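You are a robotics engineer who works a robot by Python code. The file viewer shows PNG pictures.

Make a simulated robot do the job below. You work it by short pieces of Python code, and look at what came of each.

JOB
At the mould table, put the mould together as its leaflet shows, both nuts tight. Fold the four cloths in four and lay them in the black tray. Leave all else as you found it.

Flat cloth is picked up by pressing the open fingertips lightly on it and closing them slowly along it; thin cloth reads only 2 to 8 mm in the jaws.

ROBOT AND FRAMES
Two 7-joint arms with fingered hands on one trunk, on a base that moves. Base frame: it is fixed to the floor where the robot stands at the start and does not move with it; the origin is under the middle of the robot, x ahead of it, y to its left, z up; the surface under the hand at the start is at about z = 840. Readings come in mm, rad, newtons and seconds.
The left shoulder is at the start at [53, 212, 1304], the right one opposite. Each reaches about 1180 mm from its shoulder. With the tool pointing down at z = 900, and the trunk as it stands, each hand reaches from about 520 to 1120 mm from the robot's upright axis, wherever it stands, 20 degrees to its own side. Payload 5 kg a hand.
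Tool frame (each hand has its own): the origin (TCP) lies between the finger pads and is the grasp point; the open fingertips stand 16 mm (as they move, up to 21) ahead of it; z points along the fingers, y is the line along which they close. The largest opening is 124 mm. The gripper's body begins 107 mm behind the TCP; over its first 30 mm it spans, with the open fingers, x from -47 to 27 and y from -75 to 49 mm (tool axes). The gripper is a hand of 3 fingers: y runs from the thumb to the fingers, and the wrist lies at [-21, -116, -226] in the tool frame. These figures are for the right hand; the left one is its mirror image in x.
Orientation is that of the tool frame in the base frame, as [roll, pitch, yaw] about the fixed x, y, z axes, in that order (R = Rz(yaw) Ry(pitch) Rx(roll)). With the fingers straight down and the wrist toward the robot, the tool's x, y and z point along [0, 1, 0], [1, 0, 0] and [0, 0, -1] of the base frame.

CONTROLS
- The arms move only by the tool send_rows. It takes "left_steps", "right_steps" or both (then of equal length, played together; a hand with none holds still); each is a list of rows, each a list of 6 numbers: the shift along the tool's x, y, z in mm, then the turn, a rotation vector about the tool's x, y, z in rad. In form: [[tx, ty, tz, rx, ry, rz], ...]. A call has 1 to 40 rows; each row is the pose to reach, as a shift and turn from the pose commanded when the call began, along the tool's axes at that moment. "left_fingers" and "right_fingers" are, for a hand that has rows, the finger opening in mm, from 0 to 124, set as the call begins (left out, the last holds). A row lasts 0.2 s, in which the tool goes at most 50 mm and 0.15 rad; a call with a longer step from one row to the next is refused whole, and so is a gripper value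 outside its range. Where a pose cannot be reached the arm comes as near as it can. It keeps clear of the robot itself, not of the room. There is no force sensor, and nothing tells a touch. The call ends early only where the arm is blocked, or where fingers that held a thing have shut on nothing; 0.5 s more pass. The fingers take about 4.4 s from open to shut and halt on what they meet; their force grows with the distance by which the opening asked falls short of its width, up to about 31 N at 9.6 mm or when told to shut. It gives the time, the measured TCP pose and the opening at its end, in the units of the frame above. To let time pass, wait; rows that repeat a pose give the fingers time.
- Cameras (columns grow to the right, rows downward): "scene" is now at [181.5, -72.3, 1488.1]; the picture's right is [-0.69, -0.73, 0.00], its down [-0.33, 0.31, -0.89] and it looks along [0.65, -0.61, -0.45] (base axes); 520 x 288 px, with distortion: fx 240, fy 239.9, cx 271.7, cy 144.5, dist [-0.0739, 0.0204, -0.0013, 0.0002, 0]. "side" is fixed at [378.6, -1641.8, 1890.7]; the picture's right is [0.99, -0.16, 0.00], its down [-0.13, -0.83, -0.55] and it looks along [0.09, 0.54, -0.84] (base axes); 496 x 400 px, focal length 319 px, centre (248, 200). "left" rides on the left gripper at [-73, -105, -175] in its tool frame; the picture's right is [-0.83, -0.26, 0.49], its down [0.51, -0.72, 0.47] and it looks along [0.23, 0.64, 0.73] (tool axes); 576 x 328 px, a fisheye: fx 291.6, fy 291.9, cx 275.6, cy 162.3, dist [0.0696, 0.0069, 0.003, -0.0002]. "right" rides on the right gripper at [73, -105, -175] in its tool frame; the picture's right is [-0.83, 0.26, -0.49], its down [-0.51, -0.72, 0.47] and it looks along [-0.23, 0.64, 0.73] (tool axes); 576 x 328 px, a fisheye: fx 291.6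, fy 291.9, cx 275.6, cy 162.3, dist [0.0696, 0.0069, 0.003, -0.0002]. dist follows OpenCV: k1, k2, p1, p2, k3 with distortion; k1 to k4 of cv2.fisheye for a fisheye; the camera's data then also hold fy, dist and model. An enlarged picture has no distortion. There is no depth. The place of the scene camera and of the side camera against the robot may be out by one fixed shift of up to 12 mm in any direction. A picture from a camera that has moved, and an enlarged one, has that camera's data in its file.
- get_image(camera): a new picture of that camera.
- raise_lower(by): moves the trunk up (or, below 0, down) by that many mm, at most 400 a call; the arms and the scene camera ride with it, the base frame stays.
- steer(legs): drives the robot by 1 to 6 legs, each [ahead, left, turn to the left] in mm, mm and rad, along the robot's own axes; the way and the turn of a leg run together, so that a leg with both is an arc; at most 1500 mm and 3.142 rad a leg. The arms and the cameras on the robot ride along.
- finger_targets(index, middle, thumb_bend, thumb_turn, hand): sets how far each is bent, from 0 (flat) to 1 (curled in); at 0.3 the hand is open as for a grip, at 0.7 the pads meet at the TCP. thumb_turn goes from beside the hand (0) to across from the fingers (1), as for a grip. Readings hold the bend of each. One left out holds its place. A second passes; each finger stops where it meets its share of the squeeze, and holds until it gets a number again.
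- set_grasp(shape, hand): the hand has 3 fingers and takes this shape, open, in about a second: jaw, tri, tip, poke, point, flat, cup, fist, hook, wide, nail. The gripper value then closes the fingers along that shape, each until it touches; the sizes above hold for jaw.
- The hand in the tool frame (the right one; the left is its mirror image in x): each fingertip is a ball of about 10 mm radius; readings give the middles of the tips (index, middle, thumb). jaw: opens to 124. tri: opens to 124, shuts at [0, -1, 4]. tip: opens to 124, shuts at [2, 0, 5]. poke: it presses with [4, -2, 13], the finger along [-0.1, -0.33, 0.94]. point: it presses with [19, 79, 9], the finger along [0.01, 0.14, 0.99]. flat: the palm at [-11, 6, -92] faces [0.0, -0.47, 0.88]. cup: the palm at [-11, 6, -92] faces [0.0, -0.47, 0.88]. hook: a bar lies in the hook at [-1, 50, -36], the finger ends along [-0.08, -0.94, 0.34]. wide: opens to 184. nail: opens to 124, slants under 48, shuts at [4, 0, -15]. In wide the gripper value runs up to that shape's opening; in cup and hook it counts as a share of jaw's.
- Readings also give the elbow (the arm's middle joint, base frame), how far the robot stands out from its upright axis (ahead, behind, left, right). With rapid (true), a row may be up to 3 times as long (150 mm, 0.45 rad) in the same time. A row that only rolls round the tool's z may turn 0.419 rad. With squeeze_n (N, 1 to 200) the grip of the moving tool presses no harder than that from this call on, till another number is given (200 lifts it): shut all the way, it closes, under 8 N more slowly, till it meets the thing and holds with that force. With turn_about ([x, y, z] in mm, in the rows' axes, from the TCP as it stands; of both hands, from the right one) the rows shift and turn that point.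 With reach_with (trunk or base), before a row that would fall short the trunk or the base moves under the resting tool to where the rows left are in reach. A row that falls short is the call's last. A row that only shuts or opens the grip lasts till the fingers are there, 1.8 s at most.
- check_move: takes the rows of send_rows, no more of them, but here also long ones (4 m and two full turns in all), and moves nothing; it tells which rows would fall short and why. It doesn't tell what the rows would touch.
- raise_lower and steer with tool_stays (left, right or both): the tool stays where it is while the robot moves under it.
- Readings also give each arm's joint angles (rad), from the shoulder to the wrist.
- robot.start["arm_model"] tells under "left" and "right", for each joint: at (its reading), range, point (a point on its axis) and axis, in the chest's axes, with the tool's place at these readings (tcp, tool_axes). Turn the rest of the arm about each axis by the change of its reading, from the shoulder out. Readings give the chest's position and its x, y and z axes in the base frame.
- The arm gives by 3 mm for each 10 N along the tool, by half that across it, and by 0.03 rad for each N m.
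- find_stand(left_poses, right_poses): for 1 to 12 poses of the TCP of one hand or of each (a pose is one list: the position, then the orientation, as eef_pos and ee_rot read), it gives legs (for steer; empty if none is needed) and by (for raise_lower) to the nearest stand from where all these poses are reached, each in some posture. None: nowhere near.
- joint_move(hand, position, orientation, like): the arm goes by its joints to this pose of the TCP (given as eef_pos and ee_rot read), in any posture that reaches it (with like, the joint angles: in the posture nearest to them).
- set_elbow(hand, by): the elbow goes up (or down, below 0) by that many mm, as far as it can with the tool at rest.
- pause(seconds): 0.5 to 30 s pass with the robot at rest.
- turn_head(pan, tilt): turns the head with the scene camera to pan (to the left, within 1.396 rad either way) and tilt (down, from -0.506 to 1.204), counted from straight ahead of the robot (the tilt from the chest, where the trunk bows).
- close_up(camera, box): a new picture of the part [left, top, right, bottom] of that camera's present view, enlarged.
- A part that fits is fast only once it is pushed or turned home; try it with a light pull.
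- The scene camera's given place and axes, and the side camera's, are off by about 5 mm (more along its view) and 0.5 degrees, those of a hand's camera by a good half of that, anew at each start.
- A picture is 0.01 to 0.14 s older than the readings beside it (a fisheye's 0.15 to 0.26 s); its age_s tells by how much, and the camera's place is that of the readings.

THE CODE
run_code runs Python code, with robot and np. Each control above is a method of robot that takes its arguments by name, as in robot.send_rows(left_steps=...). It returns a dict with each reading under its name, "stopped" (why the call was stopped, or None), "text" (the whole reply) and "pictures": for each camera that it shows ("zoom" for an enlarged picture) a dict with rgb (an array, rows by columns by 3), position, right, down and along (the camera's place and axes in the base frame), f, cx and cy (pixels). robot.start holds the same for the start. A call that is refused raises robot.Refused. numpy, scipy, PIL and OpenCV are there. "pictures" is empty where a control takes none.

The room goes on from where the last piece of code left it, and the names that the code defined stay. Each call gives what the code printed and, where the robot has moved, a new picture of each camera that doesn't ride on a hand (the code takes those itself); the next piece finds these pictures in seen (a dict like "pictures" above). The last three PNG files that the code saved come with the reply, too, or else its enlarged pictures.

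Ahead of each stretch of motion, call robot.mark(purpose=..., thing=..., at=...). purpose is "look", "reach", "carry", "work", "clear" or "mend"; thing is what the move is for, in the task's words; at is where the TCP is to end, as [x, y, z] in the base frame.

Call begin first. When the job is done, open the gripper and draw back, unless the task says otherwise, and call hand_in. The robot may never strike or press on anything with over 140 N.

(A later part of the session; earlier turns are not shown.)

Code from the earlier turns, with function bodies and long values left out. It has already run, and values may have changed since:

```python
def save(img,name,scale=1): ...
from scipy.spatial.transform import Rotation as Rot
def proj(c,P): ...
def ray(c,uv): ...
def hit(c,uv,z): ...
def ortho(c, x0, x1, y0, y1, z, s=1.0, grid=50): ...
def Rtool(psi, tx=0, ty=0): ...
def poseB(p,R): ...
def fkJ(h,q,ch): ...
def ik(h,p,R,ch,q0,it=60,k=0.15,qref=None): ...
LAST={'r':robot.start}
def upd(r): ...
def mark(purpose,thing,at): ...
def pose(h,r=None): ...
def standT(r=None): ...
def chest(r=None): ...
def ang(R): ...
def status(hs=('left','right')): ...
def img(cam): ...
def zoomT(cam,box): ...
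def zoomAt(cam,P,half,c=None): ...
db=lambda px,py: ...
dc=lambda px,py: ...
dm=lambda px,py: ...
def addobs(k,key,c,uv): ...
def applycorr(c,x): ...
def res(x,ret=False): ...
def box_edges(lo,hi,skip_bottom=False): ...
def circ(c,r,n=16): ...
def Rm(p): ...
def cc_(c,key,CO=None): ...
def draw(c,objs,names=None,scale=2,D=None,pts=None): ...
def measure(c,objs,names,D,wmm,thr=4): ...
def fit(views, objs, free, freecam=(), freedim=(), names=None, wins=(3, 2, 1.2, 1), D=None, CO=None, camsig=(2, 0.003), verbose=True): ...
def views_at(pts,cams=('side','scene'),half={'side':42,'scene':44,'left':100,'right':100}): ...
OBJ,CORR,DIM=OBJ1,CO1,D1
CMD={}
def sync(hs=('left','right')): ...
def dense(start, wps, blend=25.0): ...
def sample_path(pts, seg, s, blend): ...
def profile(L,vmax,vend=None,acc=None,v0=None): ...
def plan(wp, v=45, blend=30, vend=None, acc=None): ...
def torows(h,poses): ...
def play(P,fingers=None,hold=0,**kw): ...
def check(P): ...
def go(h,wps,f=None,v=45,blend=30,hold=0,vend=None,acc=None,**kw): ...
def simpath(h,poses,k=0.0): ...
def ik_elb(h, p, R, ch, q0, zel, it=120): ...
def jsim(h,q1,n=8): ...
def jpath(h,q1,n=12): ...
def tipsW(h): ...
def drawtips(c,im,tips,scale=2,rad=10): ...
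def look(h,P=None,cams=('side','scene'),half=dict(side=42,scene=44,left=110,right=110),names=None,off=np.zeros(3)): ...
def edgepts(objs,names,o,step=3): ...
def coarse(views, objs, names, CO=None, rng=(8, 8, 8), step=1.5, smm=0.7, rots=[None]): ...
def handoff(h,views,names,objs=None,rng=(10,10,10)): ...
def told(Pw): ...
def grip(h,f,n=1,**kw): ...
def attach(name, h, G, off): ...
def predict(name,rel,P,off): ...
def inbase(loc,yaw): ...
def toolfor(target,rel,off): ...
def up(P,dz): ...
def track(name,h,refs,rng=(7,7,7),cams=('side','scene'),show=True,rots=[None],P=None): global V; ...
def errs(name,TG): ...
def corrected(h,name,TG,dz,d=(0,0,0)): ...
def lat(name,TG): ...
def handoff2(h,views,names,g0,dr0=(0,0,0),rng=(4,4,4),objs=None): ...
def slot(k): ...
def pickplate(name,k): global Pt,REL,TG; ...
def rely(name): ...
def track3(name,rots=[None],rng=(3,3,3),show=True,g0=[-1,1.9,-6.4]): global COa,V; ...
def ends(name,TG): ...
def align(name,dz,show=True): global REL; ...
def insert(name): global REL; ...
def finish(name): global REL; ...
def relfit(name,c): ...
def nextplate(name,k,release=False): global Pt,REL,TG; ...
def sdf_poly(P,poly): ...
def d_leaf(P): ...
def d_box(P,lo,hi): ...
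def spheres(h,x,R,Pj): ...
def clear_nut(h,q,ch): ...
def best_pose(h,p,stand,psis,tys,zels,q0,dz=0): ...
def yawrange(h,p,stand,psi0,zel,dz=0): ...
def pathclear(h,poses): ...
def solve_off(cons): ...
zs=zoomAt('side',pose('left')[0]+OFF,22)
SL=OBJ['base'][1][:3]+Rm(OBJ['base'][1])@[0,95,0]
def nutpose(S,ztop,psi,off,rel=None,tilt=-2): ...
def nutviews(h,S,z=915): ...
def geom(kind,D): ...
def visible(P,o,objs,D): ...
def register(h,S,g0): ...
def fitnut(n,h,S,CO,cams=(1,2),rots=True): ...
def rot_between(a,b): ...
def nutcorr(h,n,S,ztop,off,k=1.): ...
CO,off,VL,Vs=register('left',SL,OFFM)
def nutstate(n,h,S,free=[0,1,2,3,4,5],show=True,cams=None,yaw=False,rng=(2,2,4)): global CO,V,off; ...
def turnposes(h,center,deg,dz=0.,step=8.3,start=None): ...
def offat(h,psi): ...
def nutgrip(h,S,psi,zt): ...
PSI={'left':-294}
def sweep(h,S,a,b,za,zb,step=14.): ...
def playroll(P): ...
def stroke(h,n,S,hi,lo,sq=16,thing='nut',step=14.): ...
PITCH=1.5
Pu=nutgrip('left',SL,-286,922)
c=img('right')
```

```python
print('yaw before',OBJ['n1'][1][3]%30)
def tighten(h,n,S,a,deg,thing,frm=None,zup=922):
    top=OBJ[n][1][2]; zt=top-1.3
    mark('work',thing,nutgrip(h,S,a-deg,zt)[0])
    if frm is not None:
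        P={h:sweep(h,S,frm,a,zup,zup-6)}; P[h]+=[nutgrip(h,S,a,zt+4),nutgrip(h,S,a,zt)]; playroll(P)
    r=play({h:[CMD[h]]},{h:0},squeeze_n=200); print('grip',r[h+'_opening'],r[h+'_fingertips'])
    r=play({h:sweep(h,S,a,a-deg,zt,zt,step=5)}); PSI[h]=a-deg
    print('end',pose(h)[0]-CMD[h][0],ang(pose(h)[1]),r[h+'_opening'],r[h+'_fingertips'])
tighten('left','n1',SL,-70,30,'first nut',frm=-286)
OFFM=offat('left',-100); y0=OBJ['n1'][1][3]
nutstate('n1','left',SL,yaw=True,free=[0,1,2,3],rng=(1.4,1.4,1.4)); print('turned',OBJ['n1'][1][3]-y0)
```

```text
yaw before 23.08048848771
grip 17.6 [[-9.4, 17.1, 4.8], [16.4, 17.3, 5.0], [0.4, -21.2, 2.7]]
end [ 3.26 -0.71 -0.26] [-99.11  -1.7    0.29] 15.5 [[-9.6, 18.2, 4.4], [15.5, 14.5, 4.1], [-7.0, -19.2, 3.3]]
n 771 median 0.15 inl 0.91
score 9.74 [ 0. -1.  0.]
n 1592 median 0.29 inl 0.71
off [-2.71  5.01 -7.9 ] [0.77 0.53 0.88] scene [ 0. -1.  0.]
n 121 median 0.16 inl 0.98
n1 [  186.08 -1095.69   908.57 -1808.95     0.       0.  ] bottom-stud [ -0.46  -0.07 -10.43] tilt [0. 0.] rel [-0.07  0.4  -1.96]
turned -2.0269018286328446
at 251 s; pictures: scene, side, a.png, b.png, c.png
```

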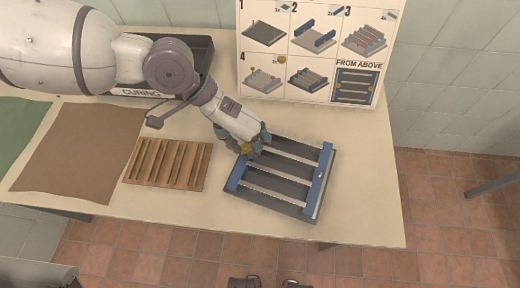

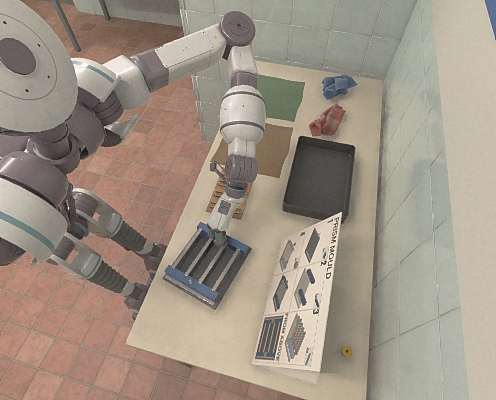

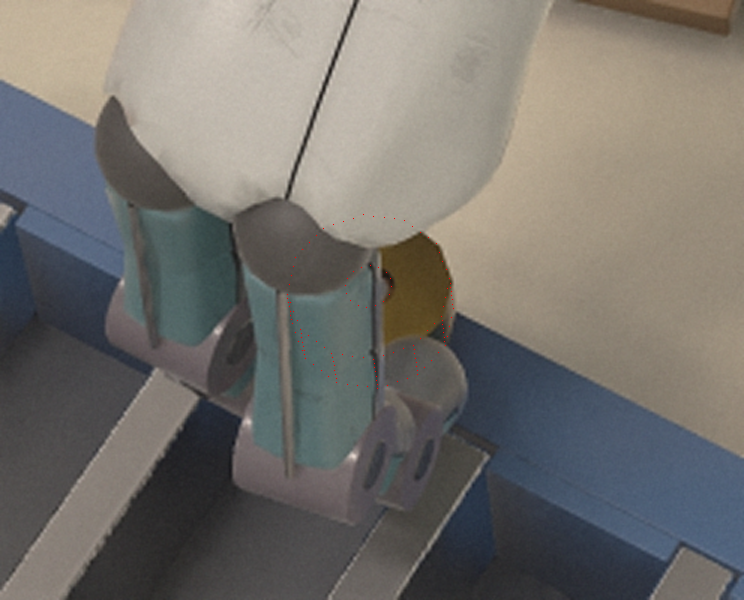

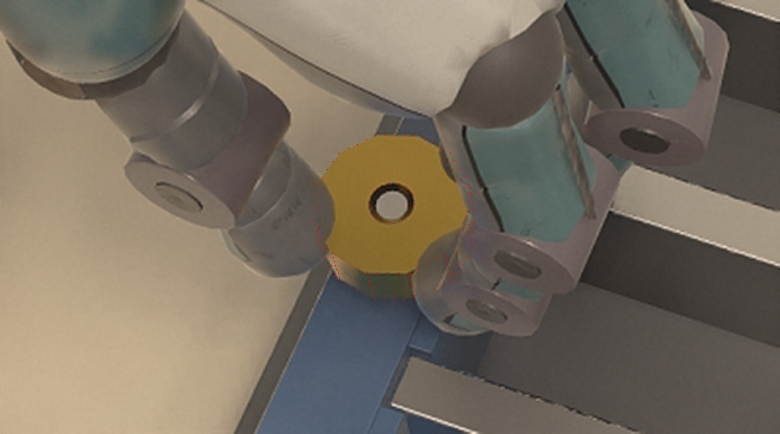

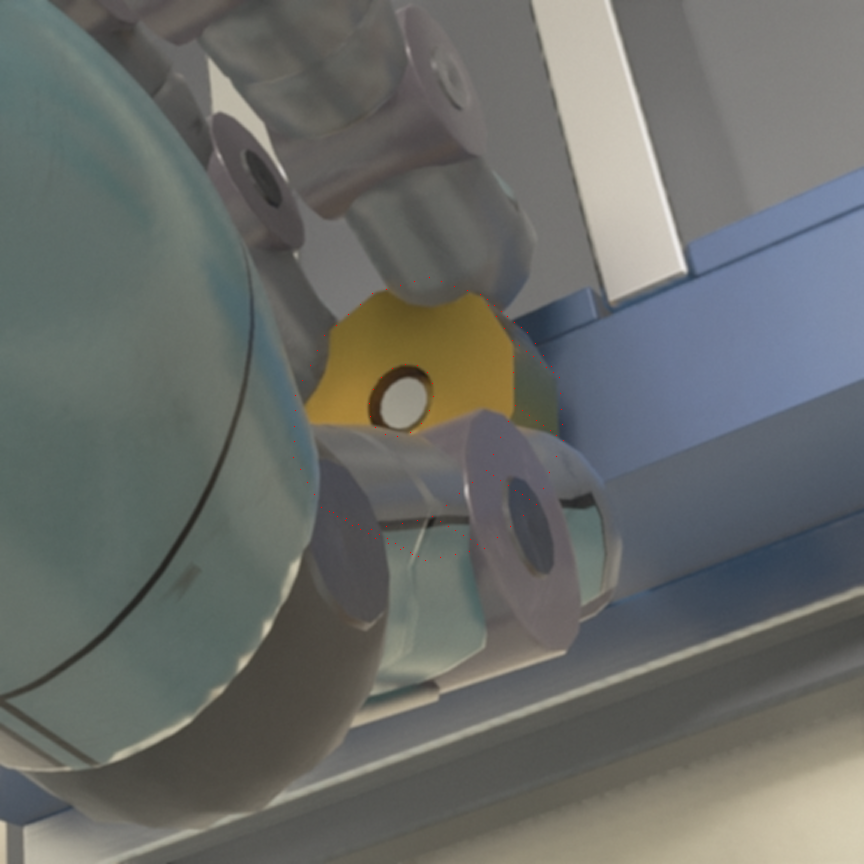

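```python
def steer_to(X,Y,hd):
    x,y,h0=standT(); d=Rot.from_euler('z',-h0,degrees=True).apply([X-x,Y-y,0])[:2]; th=np.radians(hd-h0)
    if abs(th)>1e-3:
        Vm=np.array([[np.sin(th),-(1-np.cos(th))],[1-np.cos(th),np.sin(th)]])/th; d=np.linalg.solve(Vm,d)
    return [float(d[0]),float(d[1]),float(th)]
mark('clear','first nut',[170,-800,1010])
play({'left':[CMD['left']]},{'left':42})
Pn=CMD['left']
P=plan({'left':[up(Pn,50),([180,-1000,1000],Rtool(-75)),([200,-780,1020],Rtool(-45))]},v=44,blend=30); t=check(P)['text']; assert 'every row' in t,t
play(P)
nutstate('n1','left',SL,yaw=True,free=[0,1,2,3],rng=(1.4,1.4,1.4),cams=(0,1),show=False) if False else None
V=[('side',zoomAt('side',np.r_[SL[:2],905],20,cc_(img('side'),'side'))),('scene',zoomAt('scene',np.r_[SL[:2],905],30,cc_(img('scene'),'scene')))]
ob,_,_=fit(V,OBJ,{'n1':[0,1,2,3]},names=['n1'],wins=(1.2,.8,.5),CO=CO); OBJ['n1']=ob['n1']; print(OBJ['n1'][1],OBJ['n1'][1][3]%30)
save(draw(cc_(V[1][1],'scene',CO),OBJ,names=['n1'],scale=1.5),'a.png')
mark('reach','second nut',[620,-1960,1025])
leg=steer_to(-190,-1710,33); print(leg)
r=upd(robot.steer(legs=[leg])); r=upd(robot.turn_head(pan=0.05,tilt=0.85)); sync(); status()
```

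```text
n 136 median 0.1 inl 0.99
[  186.59 -1095.52   908.   -1811.35     0.       0.  ] 18.650304287311428
[-98.90634005956173, -517.3426092404355, 0.571032435128293]
t 262.0 stand [ -188.08 -1720.56    32.77] chest [ -158.39 -1699.97  1311.1 ]
left [  -36.98 -1134.76  1019.5 ] [-12.54  -0.09   0.  ] open 42.0 jaw q [ 2.29  1.84 -2.02  2.3   1.66 -0.94 -0.38] elb [ -582. -1162.  1257.]
right [  604.29 -1956.85  1024.6 ] [32.55 -0.03 -0.29] open 123.8 jaw q [ 0.18  2.27 -0.63  1.96  0.28  0.06  1.84] elb [  248. -2142.  1585.]
at 262 s; pictures: scene, side, a.png
```

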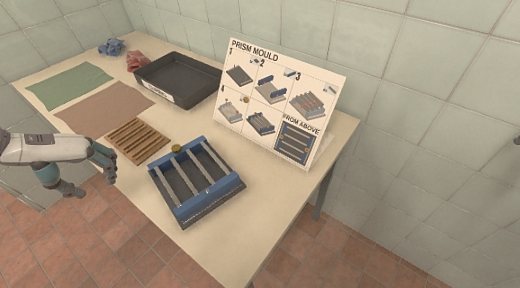

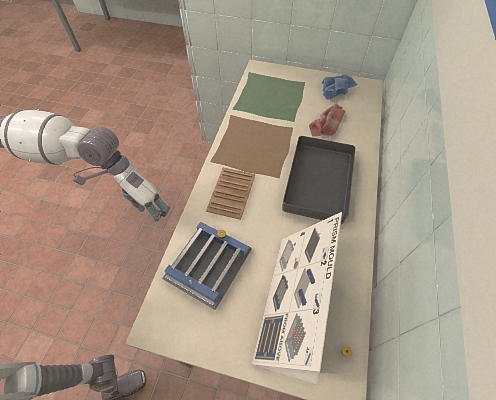

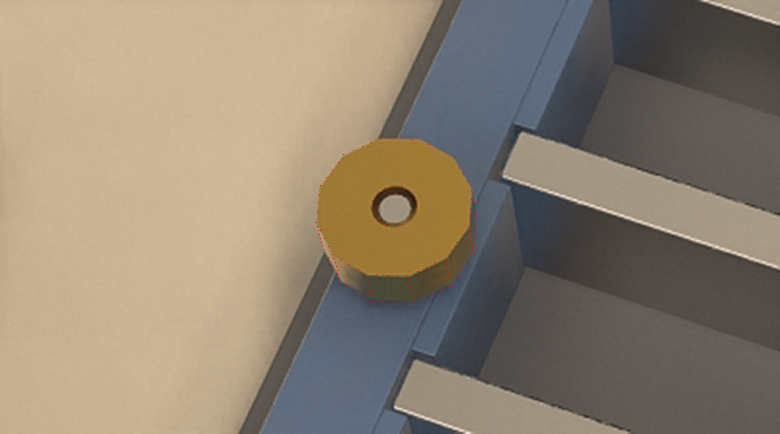

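```python
sdc=cc_(zs[1],'side') if False else cc_(zoomAt('side',[651,-1346,850],14),'side')
N2=hit(sdc,proj(sdc,np.array([651.5,-1345.7,850])),854.4); print(N2); OBJ['n2'][1][:3]=N2
for psi in(95,105,115):
    Rn=Rtool(psi,-1.5,0); g=N2-Rn@[-2.6,-0.5,0]; g[2]=897
    P=plan({'right':[([665,-1620,985],Rtool(85)),([662,-1420,935],Rn),(g+[0,-8,15],Rn),(g,Rn)]},v=42,blend=30,vend=7)
    o=simpath('right',P['right']); print(psi,pathclear('right',P['right']),o[-1][0],check(P)['text'].split('\n')[0])
```

```text
[  650.45 -1346.6    854.4 ]
95 ([454, 420, 379, 339, 300, 262, 225, 191, 159, 130, 105, 89, 92, 98, 101, 101, 90, 84], np.float64(117.84234598066462), array([  451., -1843.,  1312.])) [-1.14  2.56  0.98  1.06 -0.58  0.63  2.09] right hand would fall short: row 16, 17, 18 (row 16: joint 1, 2 at its end (1 is at the shoulder); short by 15.0 mm and 0.0 rad; another posture of the arm reaches the last pose; with reach_with the robot looks for a place from which the rows are in reach)
105 ([454, 420, 380, 339, 300, 262, 225, 191, 159, 129, 103, 85, 87, 92, 97, 102, 115, 124], np.float64(149.60326732422266), array([  451., -1843.,  1313.])) [-1.14  2.56  1.01  0.97 -0.51  0.79  1.88] right hand would fall short: row 16, 17, 18 (row 16: joint 1, 2 at its end (1 is at the shoulder); short by 38.0 mm and 0.0 rad; another posture of the arm reaches the last pose; with reach_with the robot looks for a place from which the rows are in reach)
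115 ([454, 420, 380, 339, 300, 262, 226, 191, 159, 129, 101, 82, 83, 88, 96, 112, 131, 137], np.float64(197.31583181063226), array([  451., -1843.,  1313.])) [-1.14  2.56  1.03  0.88 -0.45  0.94  1.69] right hand would fall short: row 15, 16, 17, 18 (row 15: joint 1, 2 at its end (1 is at the shoulder); short by 21.0 mm and 0.035 rad; another posture of the arm reaches the last pose; with reach_with the robot looks for a place from which the rows are in reach)
at 262 s; pictures: scene, side, 690_zoom.png
```

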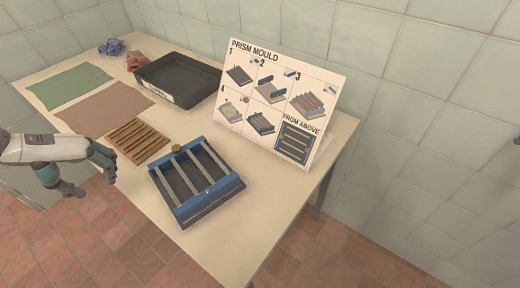

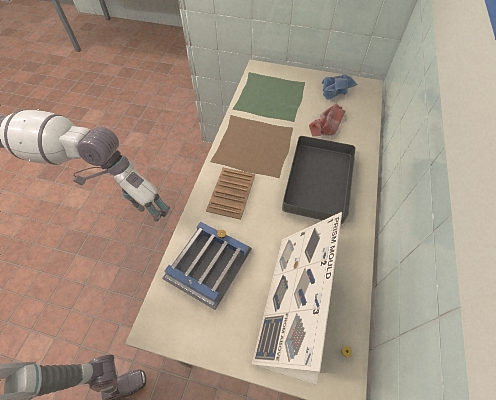

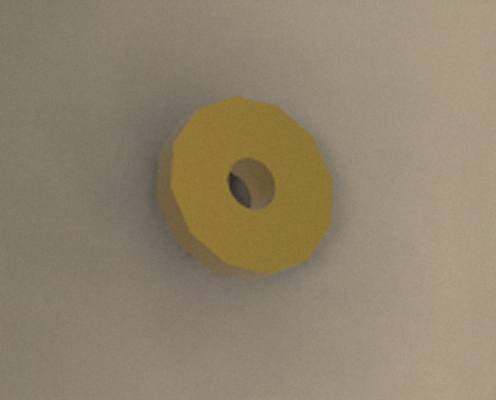

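```python
for tp,psi,ze in [((640,-1750,1040),70,1250),((620,-1700,1040),80,1250),((600,-1800,1060),60,1300)]:
    q1,e,Pj=ik_elb('right',np.array(tp,float),Rtool(psi),chest(),[1.5,.9,-1.2,1.3,1.7,-1.,-.5],ze); print(tp,q1,round(e,2)); jsim('right',q1,7)
```

```text
(640, -1750, 1040) [ 1.34  1.36 -0.96  1.74  1.68 -1.   -0.37] 0.0
[  605. -1957.  1026.] [33. -0. -0.] tipz 1021 elb [  247. -2142.  1586.] wr [  518. -2036.  1251.]
[  658. -1988.  1041.] [ 27. -10.  -5.] tipz 1028 elb [  222. -2206.  1535.] wr [  524. -2059.  1245.]
[  687. -2007.  1035.] [ 23. -13.  -8.] tipz 1018 elb [  211. -2250.  1469.] wr [  535. -2062.  1231.]
[  695. -1994.  1014.] [ 25.  -9. -10.] tipz 1001 elb [  217. -2269.  1399.] wr [  553. -2043.  1219.]
[  689. -1940.   996.] [32. -3. -8.] tipz 990 elb [  240. -2265.  1333.] wr [  576. -2001.  1215.]
[  671. -1852.  1001.] [48.  1. -3.] tipz 996 elb [  276. -2238.  1281.] wr [  601. -1941.  1229.]
[  640. -1750.  1040.] [70.  0.  0.] tipz 1035 elb [  321. -2192.  1250.] wr [  621. -1866.  1265.]
(620, -1700, 1040) [ 1.49  1.3  -1.12  1.73  1.75 -1.03 -0.49] 0.0
[  605. -1957.  1026.] [33. -0. -0.] tipz 1021 elb [  247. -2142.  1586.] wr [  518. -2036.  1251.]
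[  656. -1996.  1037.] [ 27. -10.  -5.] tipz 1024 elb [  218. -2212.  1530.] wr [  521. -2067.  1241.]
[  681. -2015.  1022.] [ 22. -12.  -8.] tipz 1006 elb [  207. -2257.  1457.] wr [  532. -2069.  1220.]
[  687. -1990.   992.] [26. -7. -8.] tipz 981 elb [  218. -2273.  1380.] wr [  551. -2042.  1201.]
[  678. -1918.   973.] [36. -1. -6.] tipz 970 elb [  249. -2260.  1313.] wr [  578. -1987.  1197.]
[  656. -1813.   987.] [54.  2. -2.] tipz 980 elb [  294. -2222.  1267.] wr [  604. -1910.  1216.]
[  620. -1700.  1040.] [80.  0.  0.] tipz 1035 elb [  345. -2164.  1250.] wr [  621. -1818.  1265.]
(600, -1800, 1060) [ 1.64  1.55 -1.31  1.91  1.64 -0.9  -0.15] 0.0
[  605. -1957.  1026.] [33. -0. -0.] tipz 1021 elb [  247. -2142.  1586.] wr [  518. -2036.  1251.]
[  642. -1998.  1050.] [26. -9. -4.] tipz 1037 elb [  207. -2208.  1547.] wr [  510. -2070.  1255.]
[  658. -2022.  1048.] [ 21. -13.  -6.] tipz 1031 elb [  183. -2256.  1491.] wr [  508. -2081.  1245.]
[  659. -2011.  1031.] [ 21. -10.  -6.] tipz 1017 elb [  180. -2282.  1427.] wr [  515. -2067.  1233.]
[  649. -1962.  1018.] [27. -6. -4.] tipz 1009 elb [  195. -2287.  1368.] wr [  529. -2030.  1231.]
[  630. -1886.  1024.] [41. -2. -2.] tipz 1021 elb [  227. -2273.  1323.] wr [  547. -1976.  1247.]
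[  600. -1800.  1060.] [60.  0.  0.] tipz 1055 elb [  269. -2244.  1300.] wr [  561. -1911.  1285.]
at 262 s; pictures: none, as the robot has not moved
```

```python
tp=np.array([640,-1750,1040.]); tR=Rtool(70)
q1,e,Pj=ik_elb('right',tp,tR,chest(),[1.5,.9,-1.2,1.3,1.7,-1.,-.5],1250); pb=poseB(tp,tR)
mark('reach','second nut',[651,-1346,897])
r=upd(robot.joint_move(hand='right',position=pb[:3],orientation=pb[3:],like=[float(a) for a in q1])); sync(); status(['right'])
Rn=Rtool(105,-1.5,0); g=N2-Rn@[-2.6,-0.5,0]; g[2]=897
P=plan({'right':[([665,-1560,980],Rtool(95)),([662,-1420,935],Rn),(g+[0,-8,15],Rn),(g,Rn)]},v=32,blend=30,vend=7)
pc=pathclear('right',P['right']); t=check(P)['text']; print(pc,t.split('\n')[0])
if 'every row' in t and min(pc[0])>25:
    r=play(P,{'right':52}); status(['right']); print(r['right_fingertips'])
    V=look('right',cams=('side','right'),half=dict(side=30,right=90),names=['n2'])
```

```text
STOPPED: stopped (right hand): the arm was blocked; the commanded pose is now the measured one
t 264.7 stand [ -188.21 -1720.51    32.77] chest [ -162.11 -1699.99  1310.3 ]
right [  665.67 -1851.47  1089.3 ] [ 23.61 -19.17   7.42] open 101.2 jaw q [ 0.78  1.79 -0.67  2.    0.86 -0.44  1.12] elb [  223. -2267.  1388.]
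([398, 378, 354, 330, 306, 282, 259, 236, 213, 191, 170, 149, 130, 111, 94, 82, 76, 72, 67, 61, 53, 46, 43], np.float64(9.635202617950596e-13), array([  393., -1778.,  1100.])) every row is in reach
STOPPED: stopped in row 16 (right hand): the arm was blocked; the commanded pose is now the measured one
time: 268.2
left_eef_pos: [148.2, -1080.7, 1020.0]
left_ee_rot: [3.14, 0.0, 0.93]
left_opening: 42.0
left_shape: jaw
left_bend: [0.56, 0.56, 0.56, 1.0]
left_fingertips: [[-8.2, 30.7, 5.3], [16.3, 30.9, 5.0], [-0.9, -32.3, 2.7]]
left_joint angles: [2.288, 1.838, -2.011, 2.304, 1.662, -0.946, -0.379]
left_elbow: [-360.0, -882.0, 1255.1]
right_eef_pos: [613.2, -1778.5, 990.5]
right_ee_rot: [3.117, -0.012, 2.733]
right_opening: 51.7
right_shape: jaw
right_bend: [0.53, 0.54, 0.54, 1.0]
right_fingertips: [[8.2, 35.9, 5.1], [-16.0, 34.8, 4.7], [0.0, -36.8, 3.5]]
right_joint angles: [1.244, 0.838, -0.
t 268.2 stand [ -187.9  -1719.5     32.77] chest [ -159.71 -1700.45  1309.3 ]
right [  672.11 -1583.35   990.5 ] [90.65 -1.41  0.69] open 51.7 jaw q [ 1.24  0.84 -0.62  1.4   1.5  -1.34 -0.72] elb [  389. -2005.  1110.]
[[8.2, 35.9, 5.1], [-16.0, 34.8, 4.7], [0.0, -36.8, 3.5]]
at 268 s; pictures: scene, side, a.png, b.png
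```

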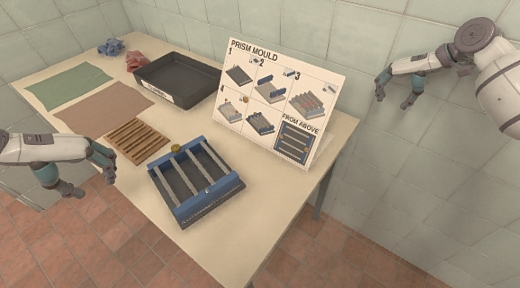

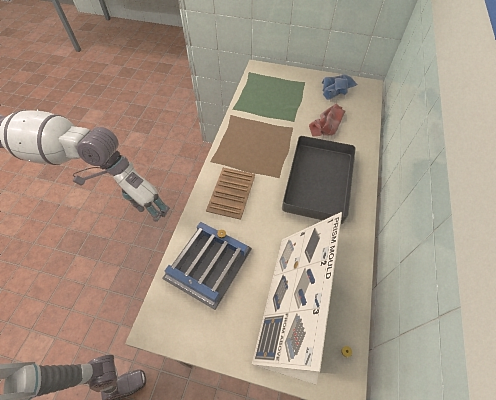

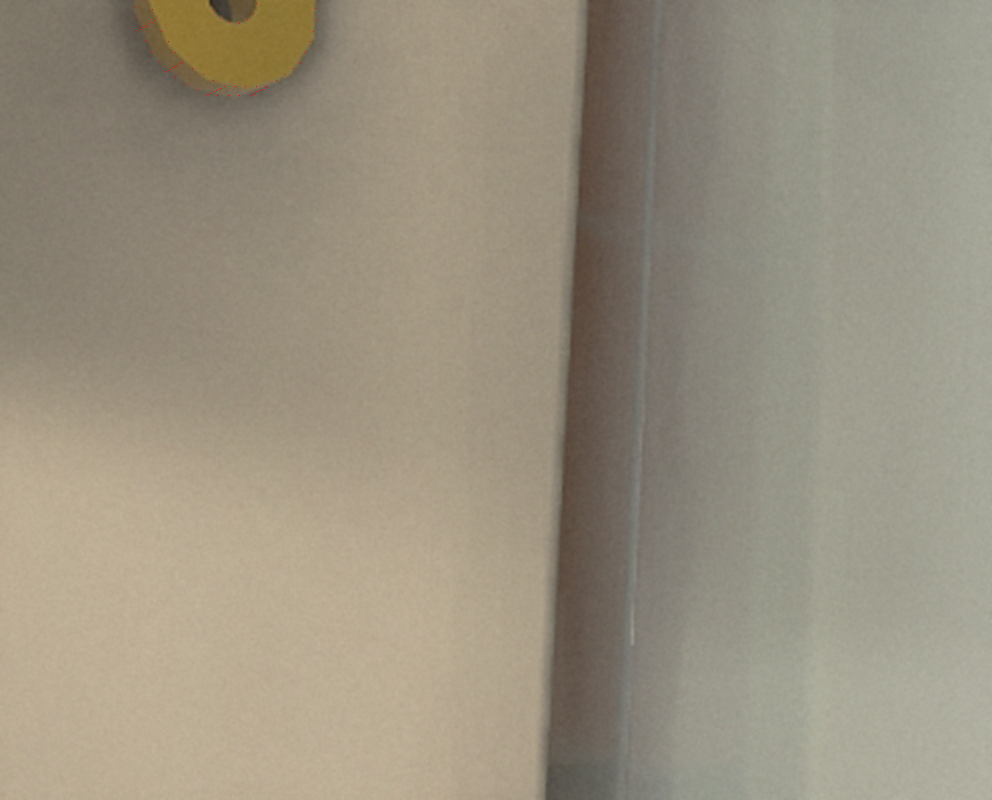

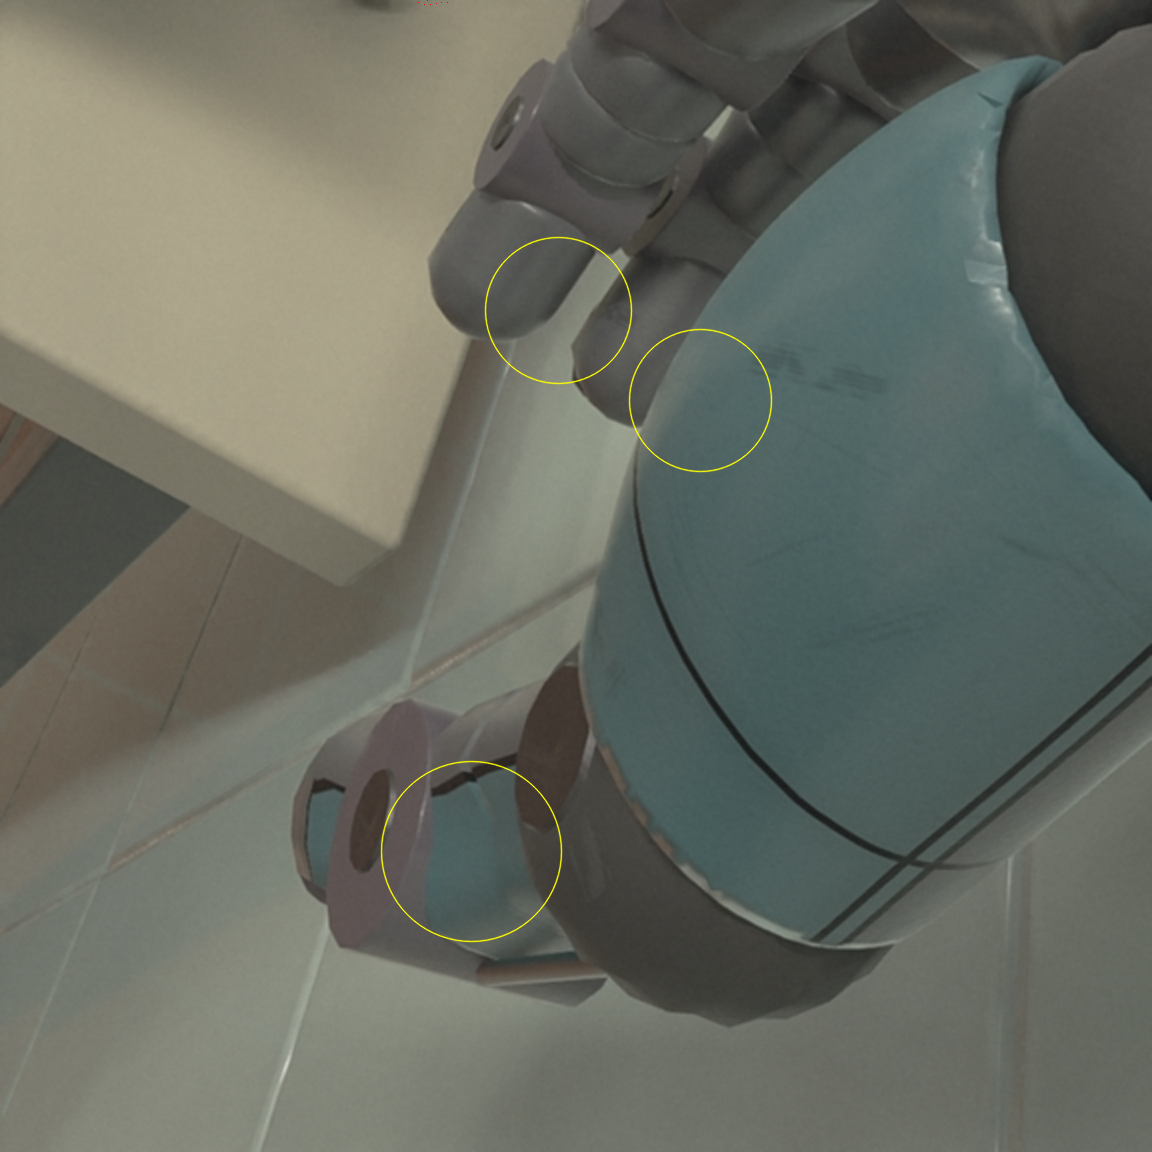

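```python
c=cc_(img('scene'),'scene'); print([hit(c,uv,0).round() for uv in [(325,216),(380,250),(435,286)]])
z=cc_(zoomT('scene',[290,150,520,288]),'scene'); save(ortho(z,400,1100,-2300,-1200,0,1,100),'a.png')
z=cc_(zoomT('scene',[340,0,520,150]),'scene'); save(z['rgb'],'b.png',2)
save(img('right')['rgb'],'c.png',2)
print(LAST['r']['text'])
x,R,Pj,J=fkJ('right',LAST['r']['right_joint angles'],chest()); print(Pj.round()); S_=spheres('right',x,R,Pj); print((S_[:,0]+S_[:,3]).round())
x,R,Pj,J=fkJ('right',[0.78,1.79,-0.67,2.,0.86,-0.44,1.12],chest()); print(x,[x+R@t for t in np.array([[9,60,4],[-16,60,5]])]); S_=spheres('right',x,R,Pj); print((S_[:,0]+S_[:,3]).round())
```

```text
[array([  714., -1489.,     0.]), array([  707., -1861.,     0.]), array([  690., -2182.,     0.])]
time: 268.2
left_eef_pos: [148.2, -1080.7, 1020.0]
left_ee_rot: [3.14, 0.0, 0.93]
left_opening: 42.0
left_shape: jaw
left_bend: [0.56, 0.56, 0.56, 1.0]
left_fingertips: [[-8.2, 30.7, 5.3], [16.3, 30.9, 5.0], [-0.9, -32.3, 2.7]]
left_joint angles: [2.288, 1.838, -2.011, 2.304, 1.662, -0.946, -0.379]
left_elbow: [-360.0, -882.0, 1255.1]
right_eef_pos: [613.2, -1778.5, 990.5]
right_ee_rot: [3.117, -0.012, 2.733]
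right_opening: 51.7
right_shape: jaw
right_bend: [0.53, 0.54, 0.54, 1.0]
right_fingertips: [[8.2, 35.9, 5.1], [-16.0, 34.8, 4.7], [0.0, -36.8, 3.5]]
right_joint angles: [1.244, 0.838, -0.625, 1.4, 1.501, -1.344, -0.721]
right_elbow: [183.2, -2048.0, 1110.1]
right joints allow a turn about the tool's z of: [3.491, -2.269]
trunk travel left (down, up): [-491.0, 73.0]
robot x, y, heading: [-227.6, -1552.2, 0.152]
stands out: [860.0, 260.0, 770.0, 650.0]
chest position: [-194.1, -1546.3, 1309.3]
chest axes: [[0.9237, 0.1413, -0.3561], [-0.1513, 0.9885, -0.0001], [0.352, 0.054, 0.9344]]
head pan, tilt: [0.049, 0.848]
stopped in row 16 (right hand): the arm was blocked; the commanded pose is now the measured one
[[  -75. -1798.  1302.]
 [  -29. -1868.  1302.]
 [   91. -1918.  1241.]
 [  389. -2006.  1111.]
 [  505. -1921.  1132.]
 [  697. -1705.  1213.]
 [  696. -1671.  1170.]]
[730. 744. 716. 698. 624. 655. 705. 685. 451. 474. 500. 536. 580. 615. 646. 671. 688. 721. 759.  51. 115. 180. 245. 309. 374. 449.]
[  668.26 -1854.87  1088.54] [array([  718.74, -1825.43,  1105.33]), array([  728.88, -1847.91,  1101.11])]
[659. 616. 701. 631. 525. 535. 727. 637. 282. 304. 329. 364. 407. 441. 471. 495. 511. 543. 580.  51.  87. 124. 160. 197. 233. 280.]
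at 268 s; pictures: a.png, b.png, c.png
```

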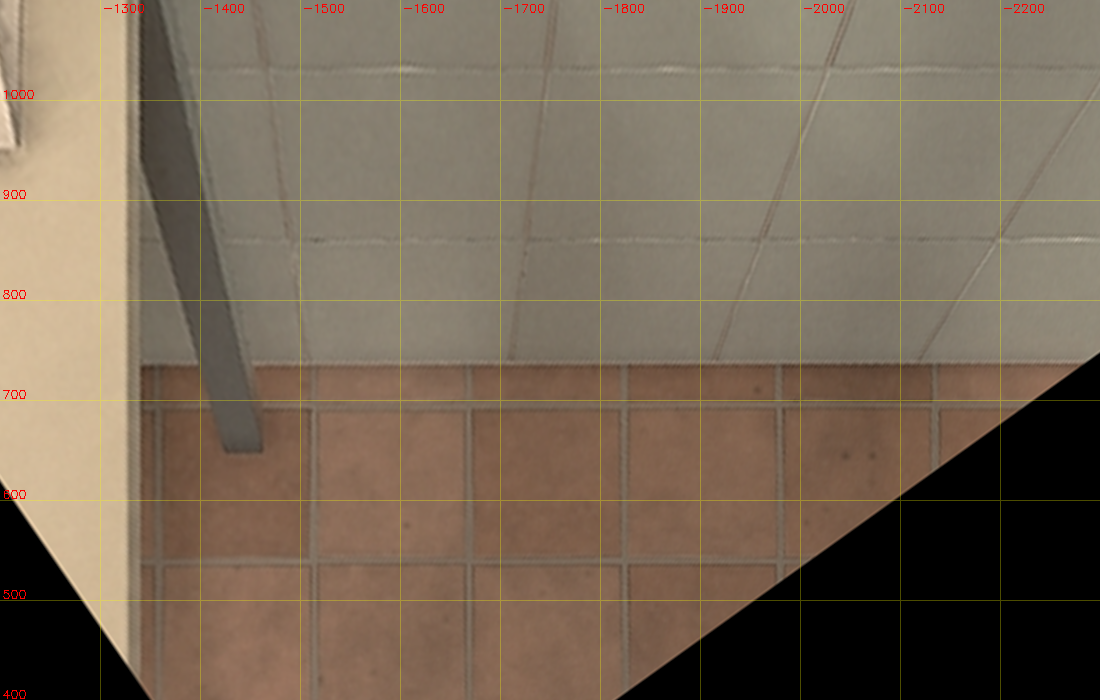

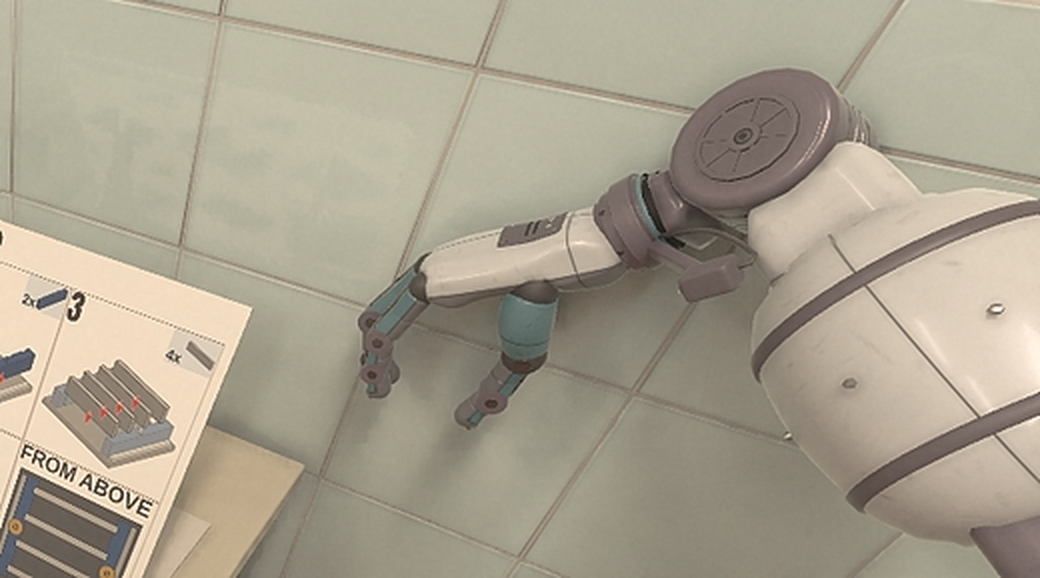

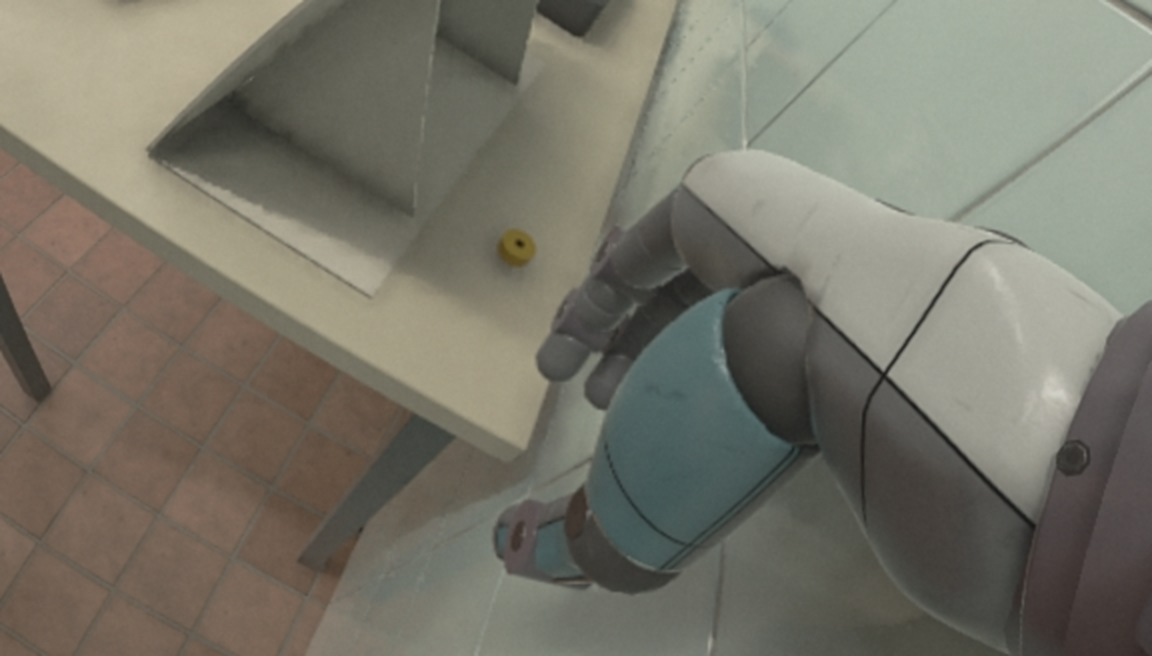

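```python
cr=img('right')
for n,uv in dict(rib1=(413,212),rib2=(517,82),basec=(372,294),front=(150,152),tabc=(525,450)).items(): print(n,hit(cr,np.array(uv)/2,839).round())
print('nut',hit(cr,(519/2,243/2),854.4),N2)
for uv in[(425,110),(437,5)]:
    d=ray(cr,np.array(uv)/2)[0]; y=hit(cr,(413/2,212/2),839)[1]; print('rib edge',(cr['position']+d*(y-cr['position'][1])/d[1]).round())
z=zoomAt('right',pose('right')[0],90); save(drawtips(z,draw(z,OBJ,[]),tipsW('right')),'c.png')
zs_=cc_(zoomAt('scene',pose('right')[0]+[0,-30,60],44),'scene'); save(drawtips(zs_,draw(zs_,OBJ,[]),tipsW('right')),'b.png')
```

```text
rib1 [  562. -1370.   839.]
rib2 [  565. -1114.   839.]
basec [  572. -1457.   839.]
front [  382. -1454.   839.]
tabc [  711. -1504.   839.]
nut [  645.57 -1352.76   854.4 ] [  650.45 -1346.6    854.4 ]
rib edge [  538. -1370.   927.]
rib edge [  516. -1370.   998.]
at 268 s; pictures: c.png, b.png
```

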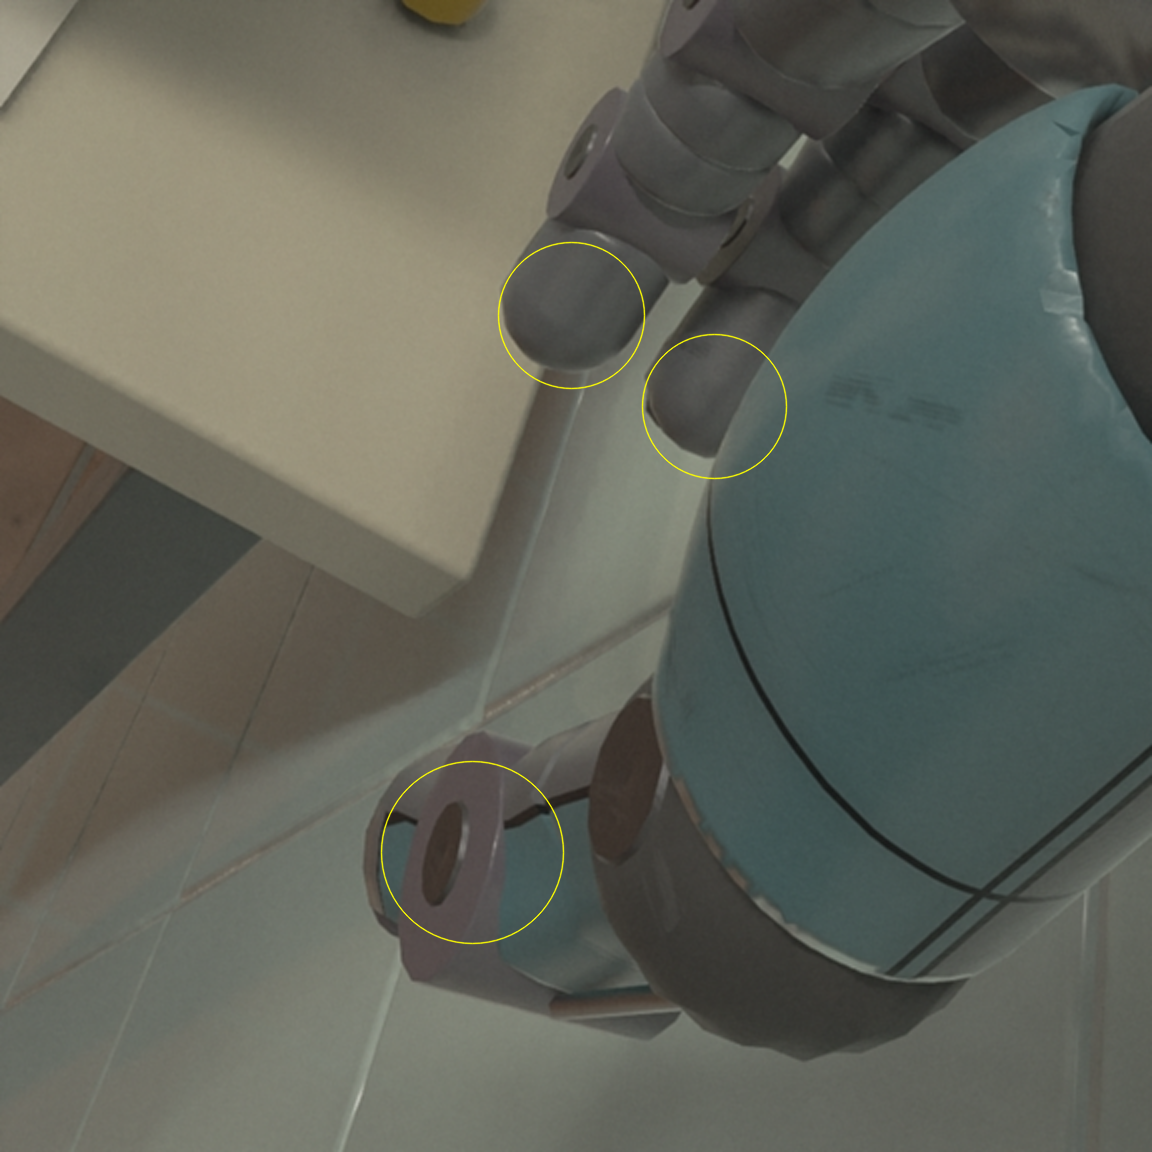

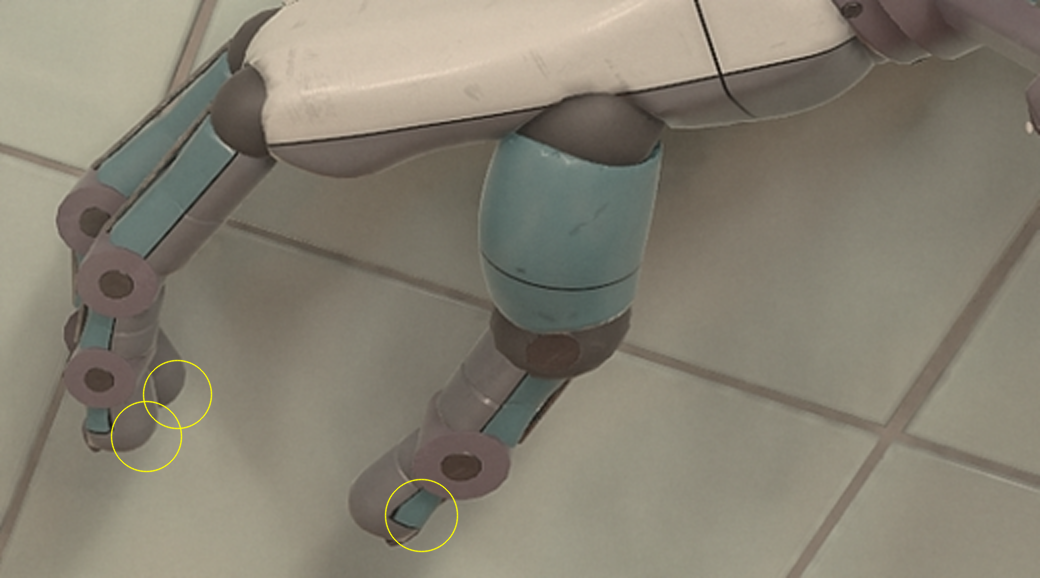

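```python
tw=tipsW('right')
offR,e=solve_off([(zs_['position'],ray(zs_,(121/2,418/2))[0],tw[0],1),(zs_['position'],ray(zs_,(388/2,500/2))[0],tw[2],1),(cr['position'],ray(cr,(519/2,243/2))[0],N2,-1)]); print(offR,e)
PANEL=np.array([[381,838],[388,838],[541,1101],[535,1104.]]); RIB=np.array([[385,838],[572,838],[505,1050.]])
def prism(P,poly,y0,y1):
    a=sdf_poly(P[:,[0,2]],poly); b=np.abs(P[:,1]-(y0+y1)/2)-(y1-y0)/2
    return np.hypot(np.maximum(a,0),np.maximum(b,0))+np.minimum(np.maximum(a,b),0)
def d_leaf(P): return np.minimum(prism(P,PANEL,-1449,-1026),prism(P,RIB,-1368,-1104))
WALLX=737; WALLY=80
def clear3(h,q,ch,off=np.zeros(3)):
    x,R,Pj,J=fkJ(h,q,ch); S=spheres(h,x,R,Pj); S[:,:3]+=off
    return round((d_leaf(S[:,:3])-S[:,3]).min()),round((WALLX-S[:,0]-S[:,3]).min())
print('now',clear3('right',LAST['r']['right_joint angles'],chest(),offR))
def pathclear(h,poses,off=np.zeros(3)):
    o=simpath(h,poses); return [clear3(h,q,chest(),off) for q,e,P in o],round(max(e for q,e,P in o),1),o[-1][2][3].round()
for psi in(65,70,75,80,85):
    Rn=Rtool(psi,-1.5,0); g=N2-Rn@[-2.6,-0.5,0]; g[2]=853
    q,e,Pj=ik('right',g-offR,Rn,chest(),LAST['r']['right_joint angles'],it=40,k=0); print(psi,clear3('right',q,chest(),offR),round(e,1),Pj[3].round())
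```

```text
[ 5.39  8.85 -1.93] [0.98, 0.67, 0.42]
now (141, -28)
65 (12, 38) 0.0 [  374. -1846.  1044.]
70 (17, 40) 0.0 [  376. -1844.  1047.]
75 (23, 38) 0.0 [  378. -1839.  1050.]
80 (30, 27) 0.0 [  379. -1834.  1053.]
85 (37, 16) 0.0 [  381. -1827.  1057.]
at 268 s; pictures: none, as the robot has not moved
```

```python
OFFR2=offR.copy(); sync()
Rn=Rtool(83,-1.5,0); g=N2-Rn@[-2.6,-0.5,0]; g[2]=888
P=plan({'right':[(np.array([650,-1560,985])-OFFR2,Rtool(85)),(np.array([652,-1420,935])-OFFR2,Rn),(g+[0,-8,15]-OFFR2,Rn),(g-OFFR2,Rn)]},v=26,blend=20,vend=6,acc=8)
pc=pathclear('right',P['right'],OFFR2); t=check(P)['text']; print(pc,t.split('\n')[0])
if 'every row' in t and min(a for a,b in pc[0])>25 and min(b for a,b in pc[0][2:])>5:
    mark('mend','second nut',g-OFFR2); r=play(P); status(['right']); print(r['right_fingertips'])
    V=[('side',zoomAt('side',N2+[0,0,20],30)),('right',zoomAt('right',pose('right')[0],90))]
    cs=cc_(V[0][1],'side'); cl=V[1][1]
    save(drawtips(cs,draw(cs,OBJ,['n2']),[t+OFFR2 for t in tipsW('right')]),'a.png'); save(drawtips(cl,draw(cl,OBJ,[],pts=[N2-OFFR2]),tipsW('right')),'b.png')
```

```text
([(134, -19), (122, -2), (106, 12), (96, 14), (90, 15), (88, 15), (81, 16), (71, 16), (50, 17), (30, 18), (15, 19), (11, 20), (14, 21), (17, 21)], np.float64(0.0), array([  387., -1833.,  1067.])) every row is in reach
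at 268 s; pictures: scene, side
```

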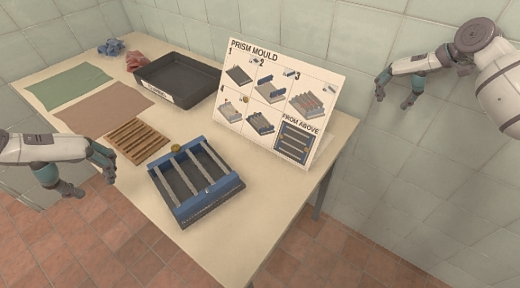

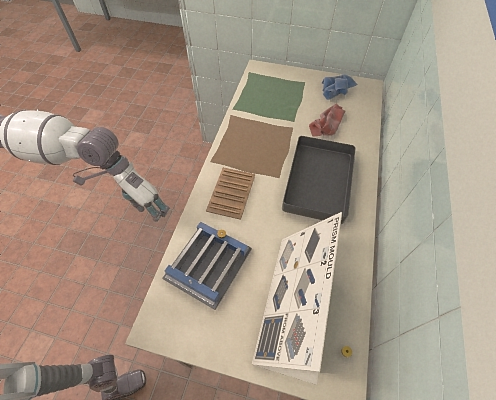

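```python
Rn=Rtool(86,-1.5,0); g=N2-Rn@[-2.6,-0.5,0]; g[2]=880
P=plan({'right':[(np.array([648,-1560,965])-OFFR2,Rtool(86)),(np.array([652,-1480,890])-OFFR2,Rn),(g-OFFR2,Rn)]},v=26,blend=20,vend=6,acc=8)
pc=pathclear('right',P['right'],OFFR2); t=check(P)['text']; print(pc,t.split('\n')[0])
if 'every row' in t and min(a for a,b in pc[0])>=24 and min(b for a,b in pc[0][3:])>5:
    mark('mend','second nut',g-OFFR2); r=play(P); status(['right']); print(r['right_fingertips'])
    V=[('side',zoomAt('side',N2+[0,0,20],30)),('right',zoomAt('right',pose('right')[0],90))]
    cs=cc_(V[0][1],'side'); cl=V[1][1]
    save(drawtips(cs,draw(cs,OBJ,['n2']),[t+OFFR2 for t in tipsW('right')]),'a.png'); save(drawtips(cl,draw(cl,OBJ,[],pts=[N2-OFFR2]),tipsW('right')),'b.png')
```

```text
([(135, -20), (124, -5), (112, 10), (108, 13), (108, 12), (112, 11), (107, 10), (95, 11), (80, 11), (59, 12), (40, 13), (29, 14), (26, 14), (25, 14)], np.float64(0.0), array([  386., -1828.,  1066.])) every row is in reach
t 272.1 stand [ -187.85 -1719.36    32.77] chest [ -158.25 -1699.8   1309.  ]
right [  643.97 -1354.98   881.1 ] [86.07 -1.52  0.11] open 51.7 jaw q [ 1.31  0.46 -0.79  1.14  1.23 -1.13 -0.58] elb [  388. -1827.  1066.]
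[[8.2, 35.9, 5.1], [-16.0, 34.8, 4.7], [0.0, -36.8, 3.5]]
at 272 s; pictures: scene, side, a.png, b.png
```

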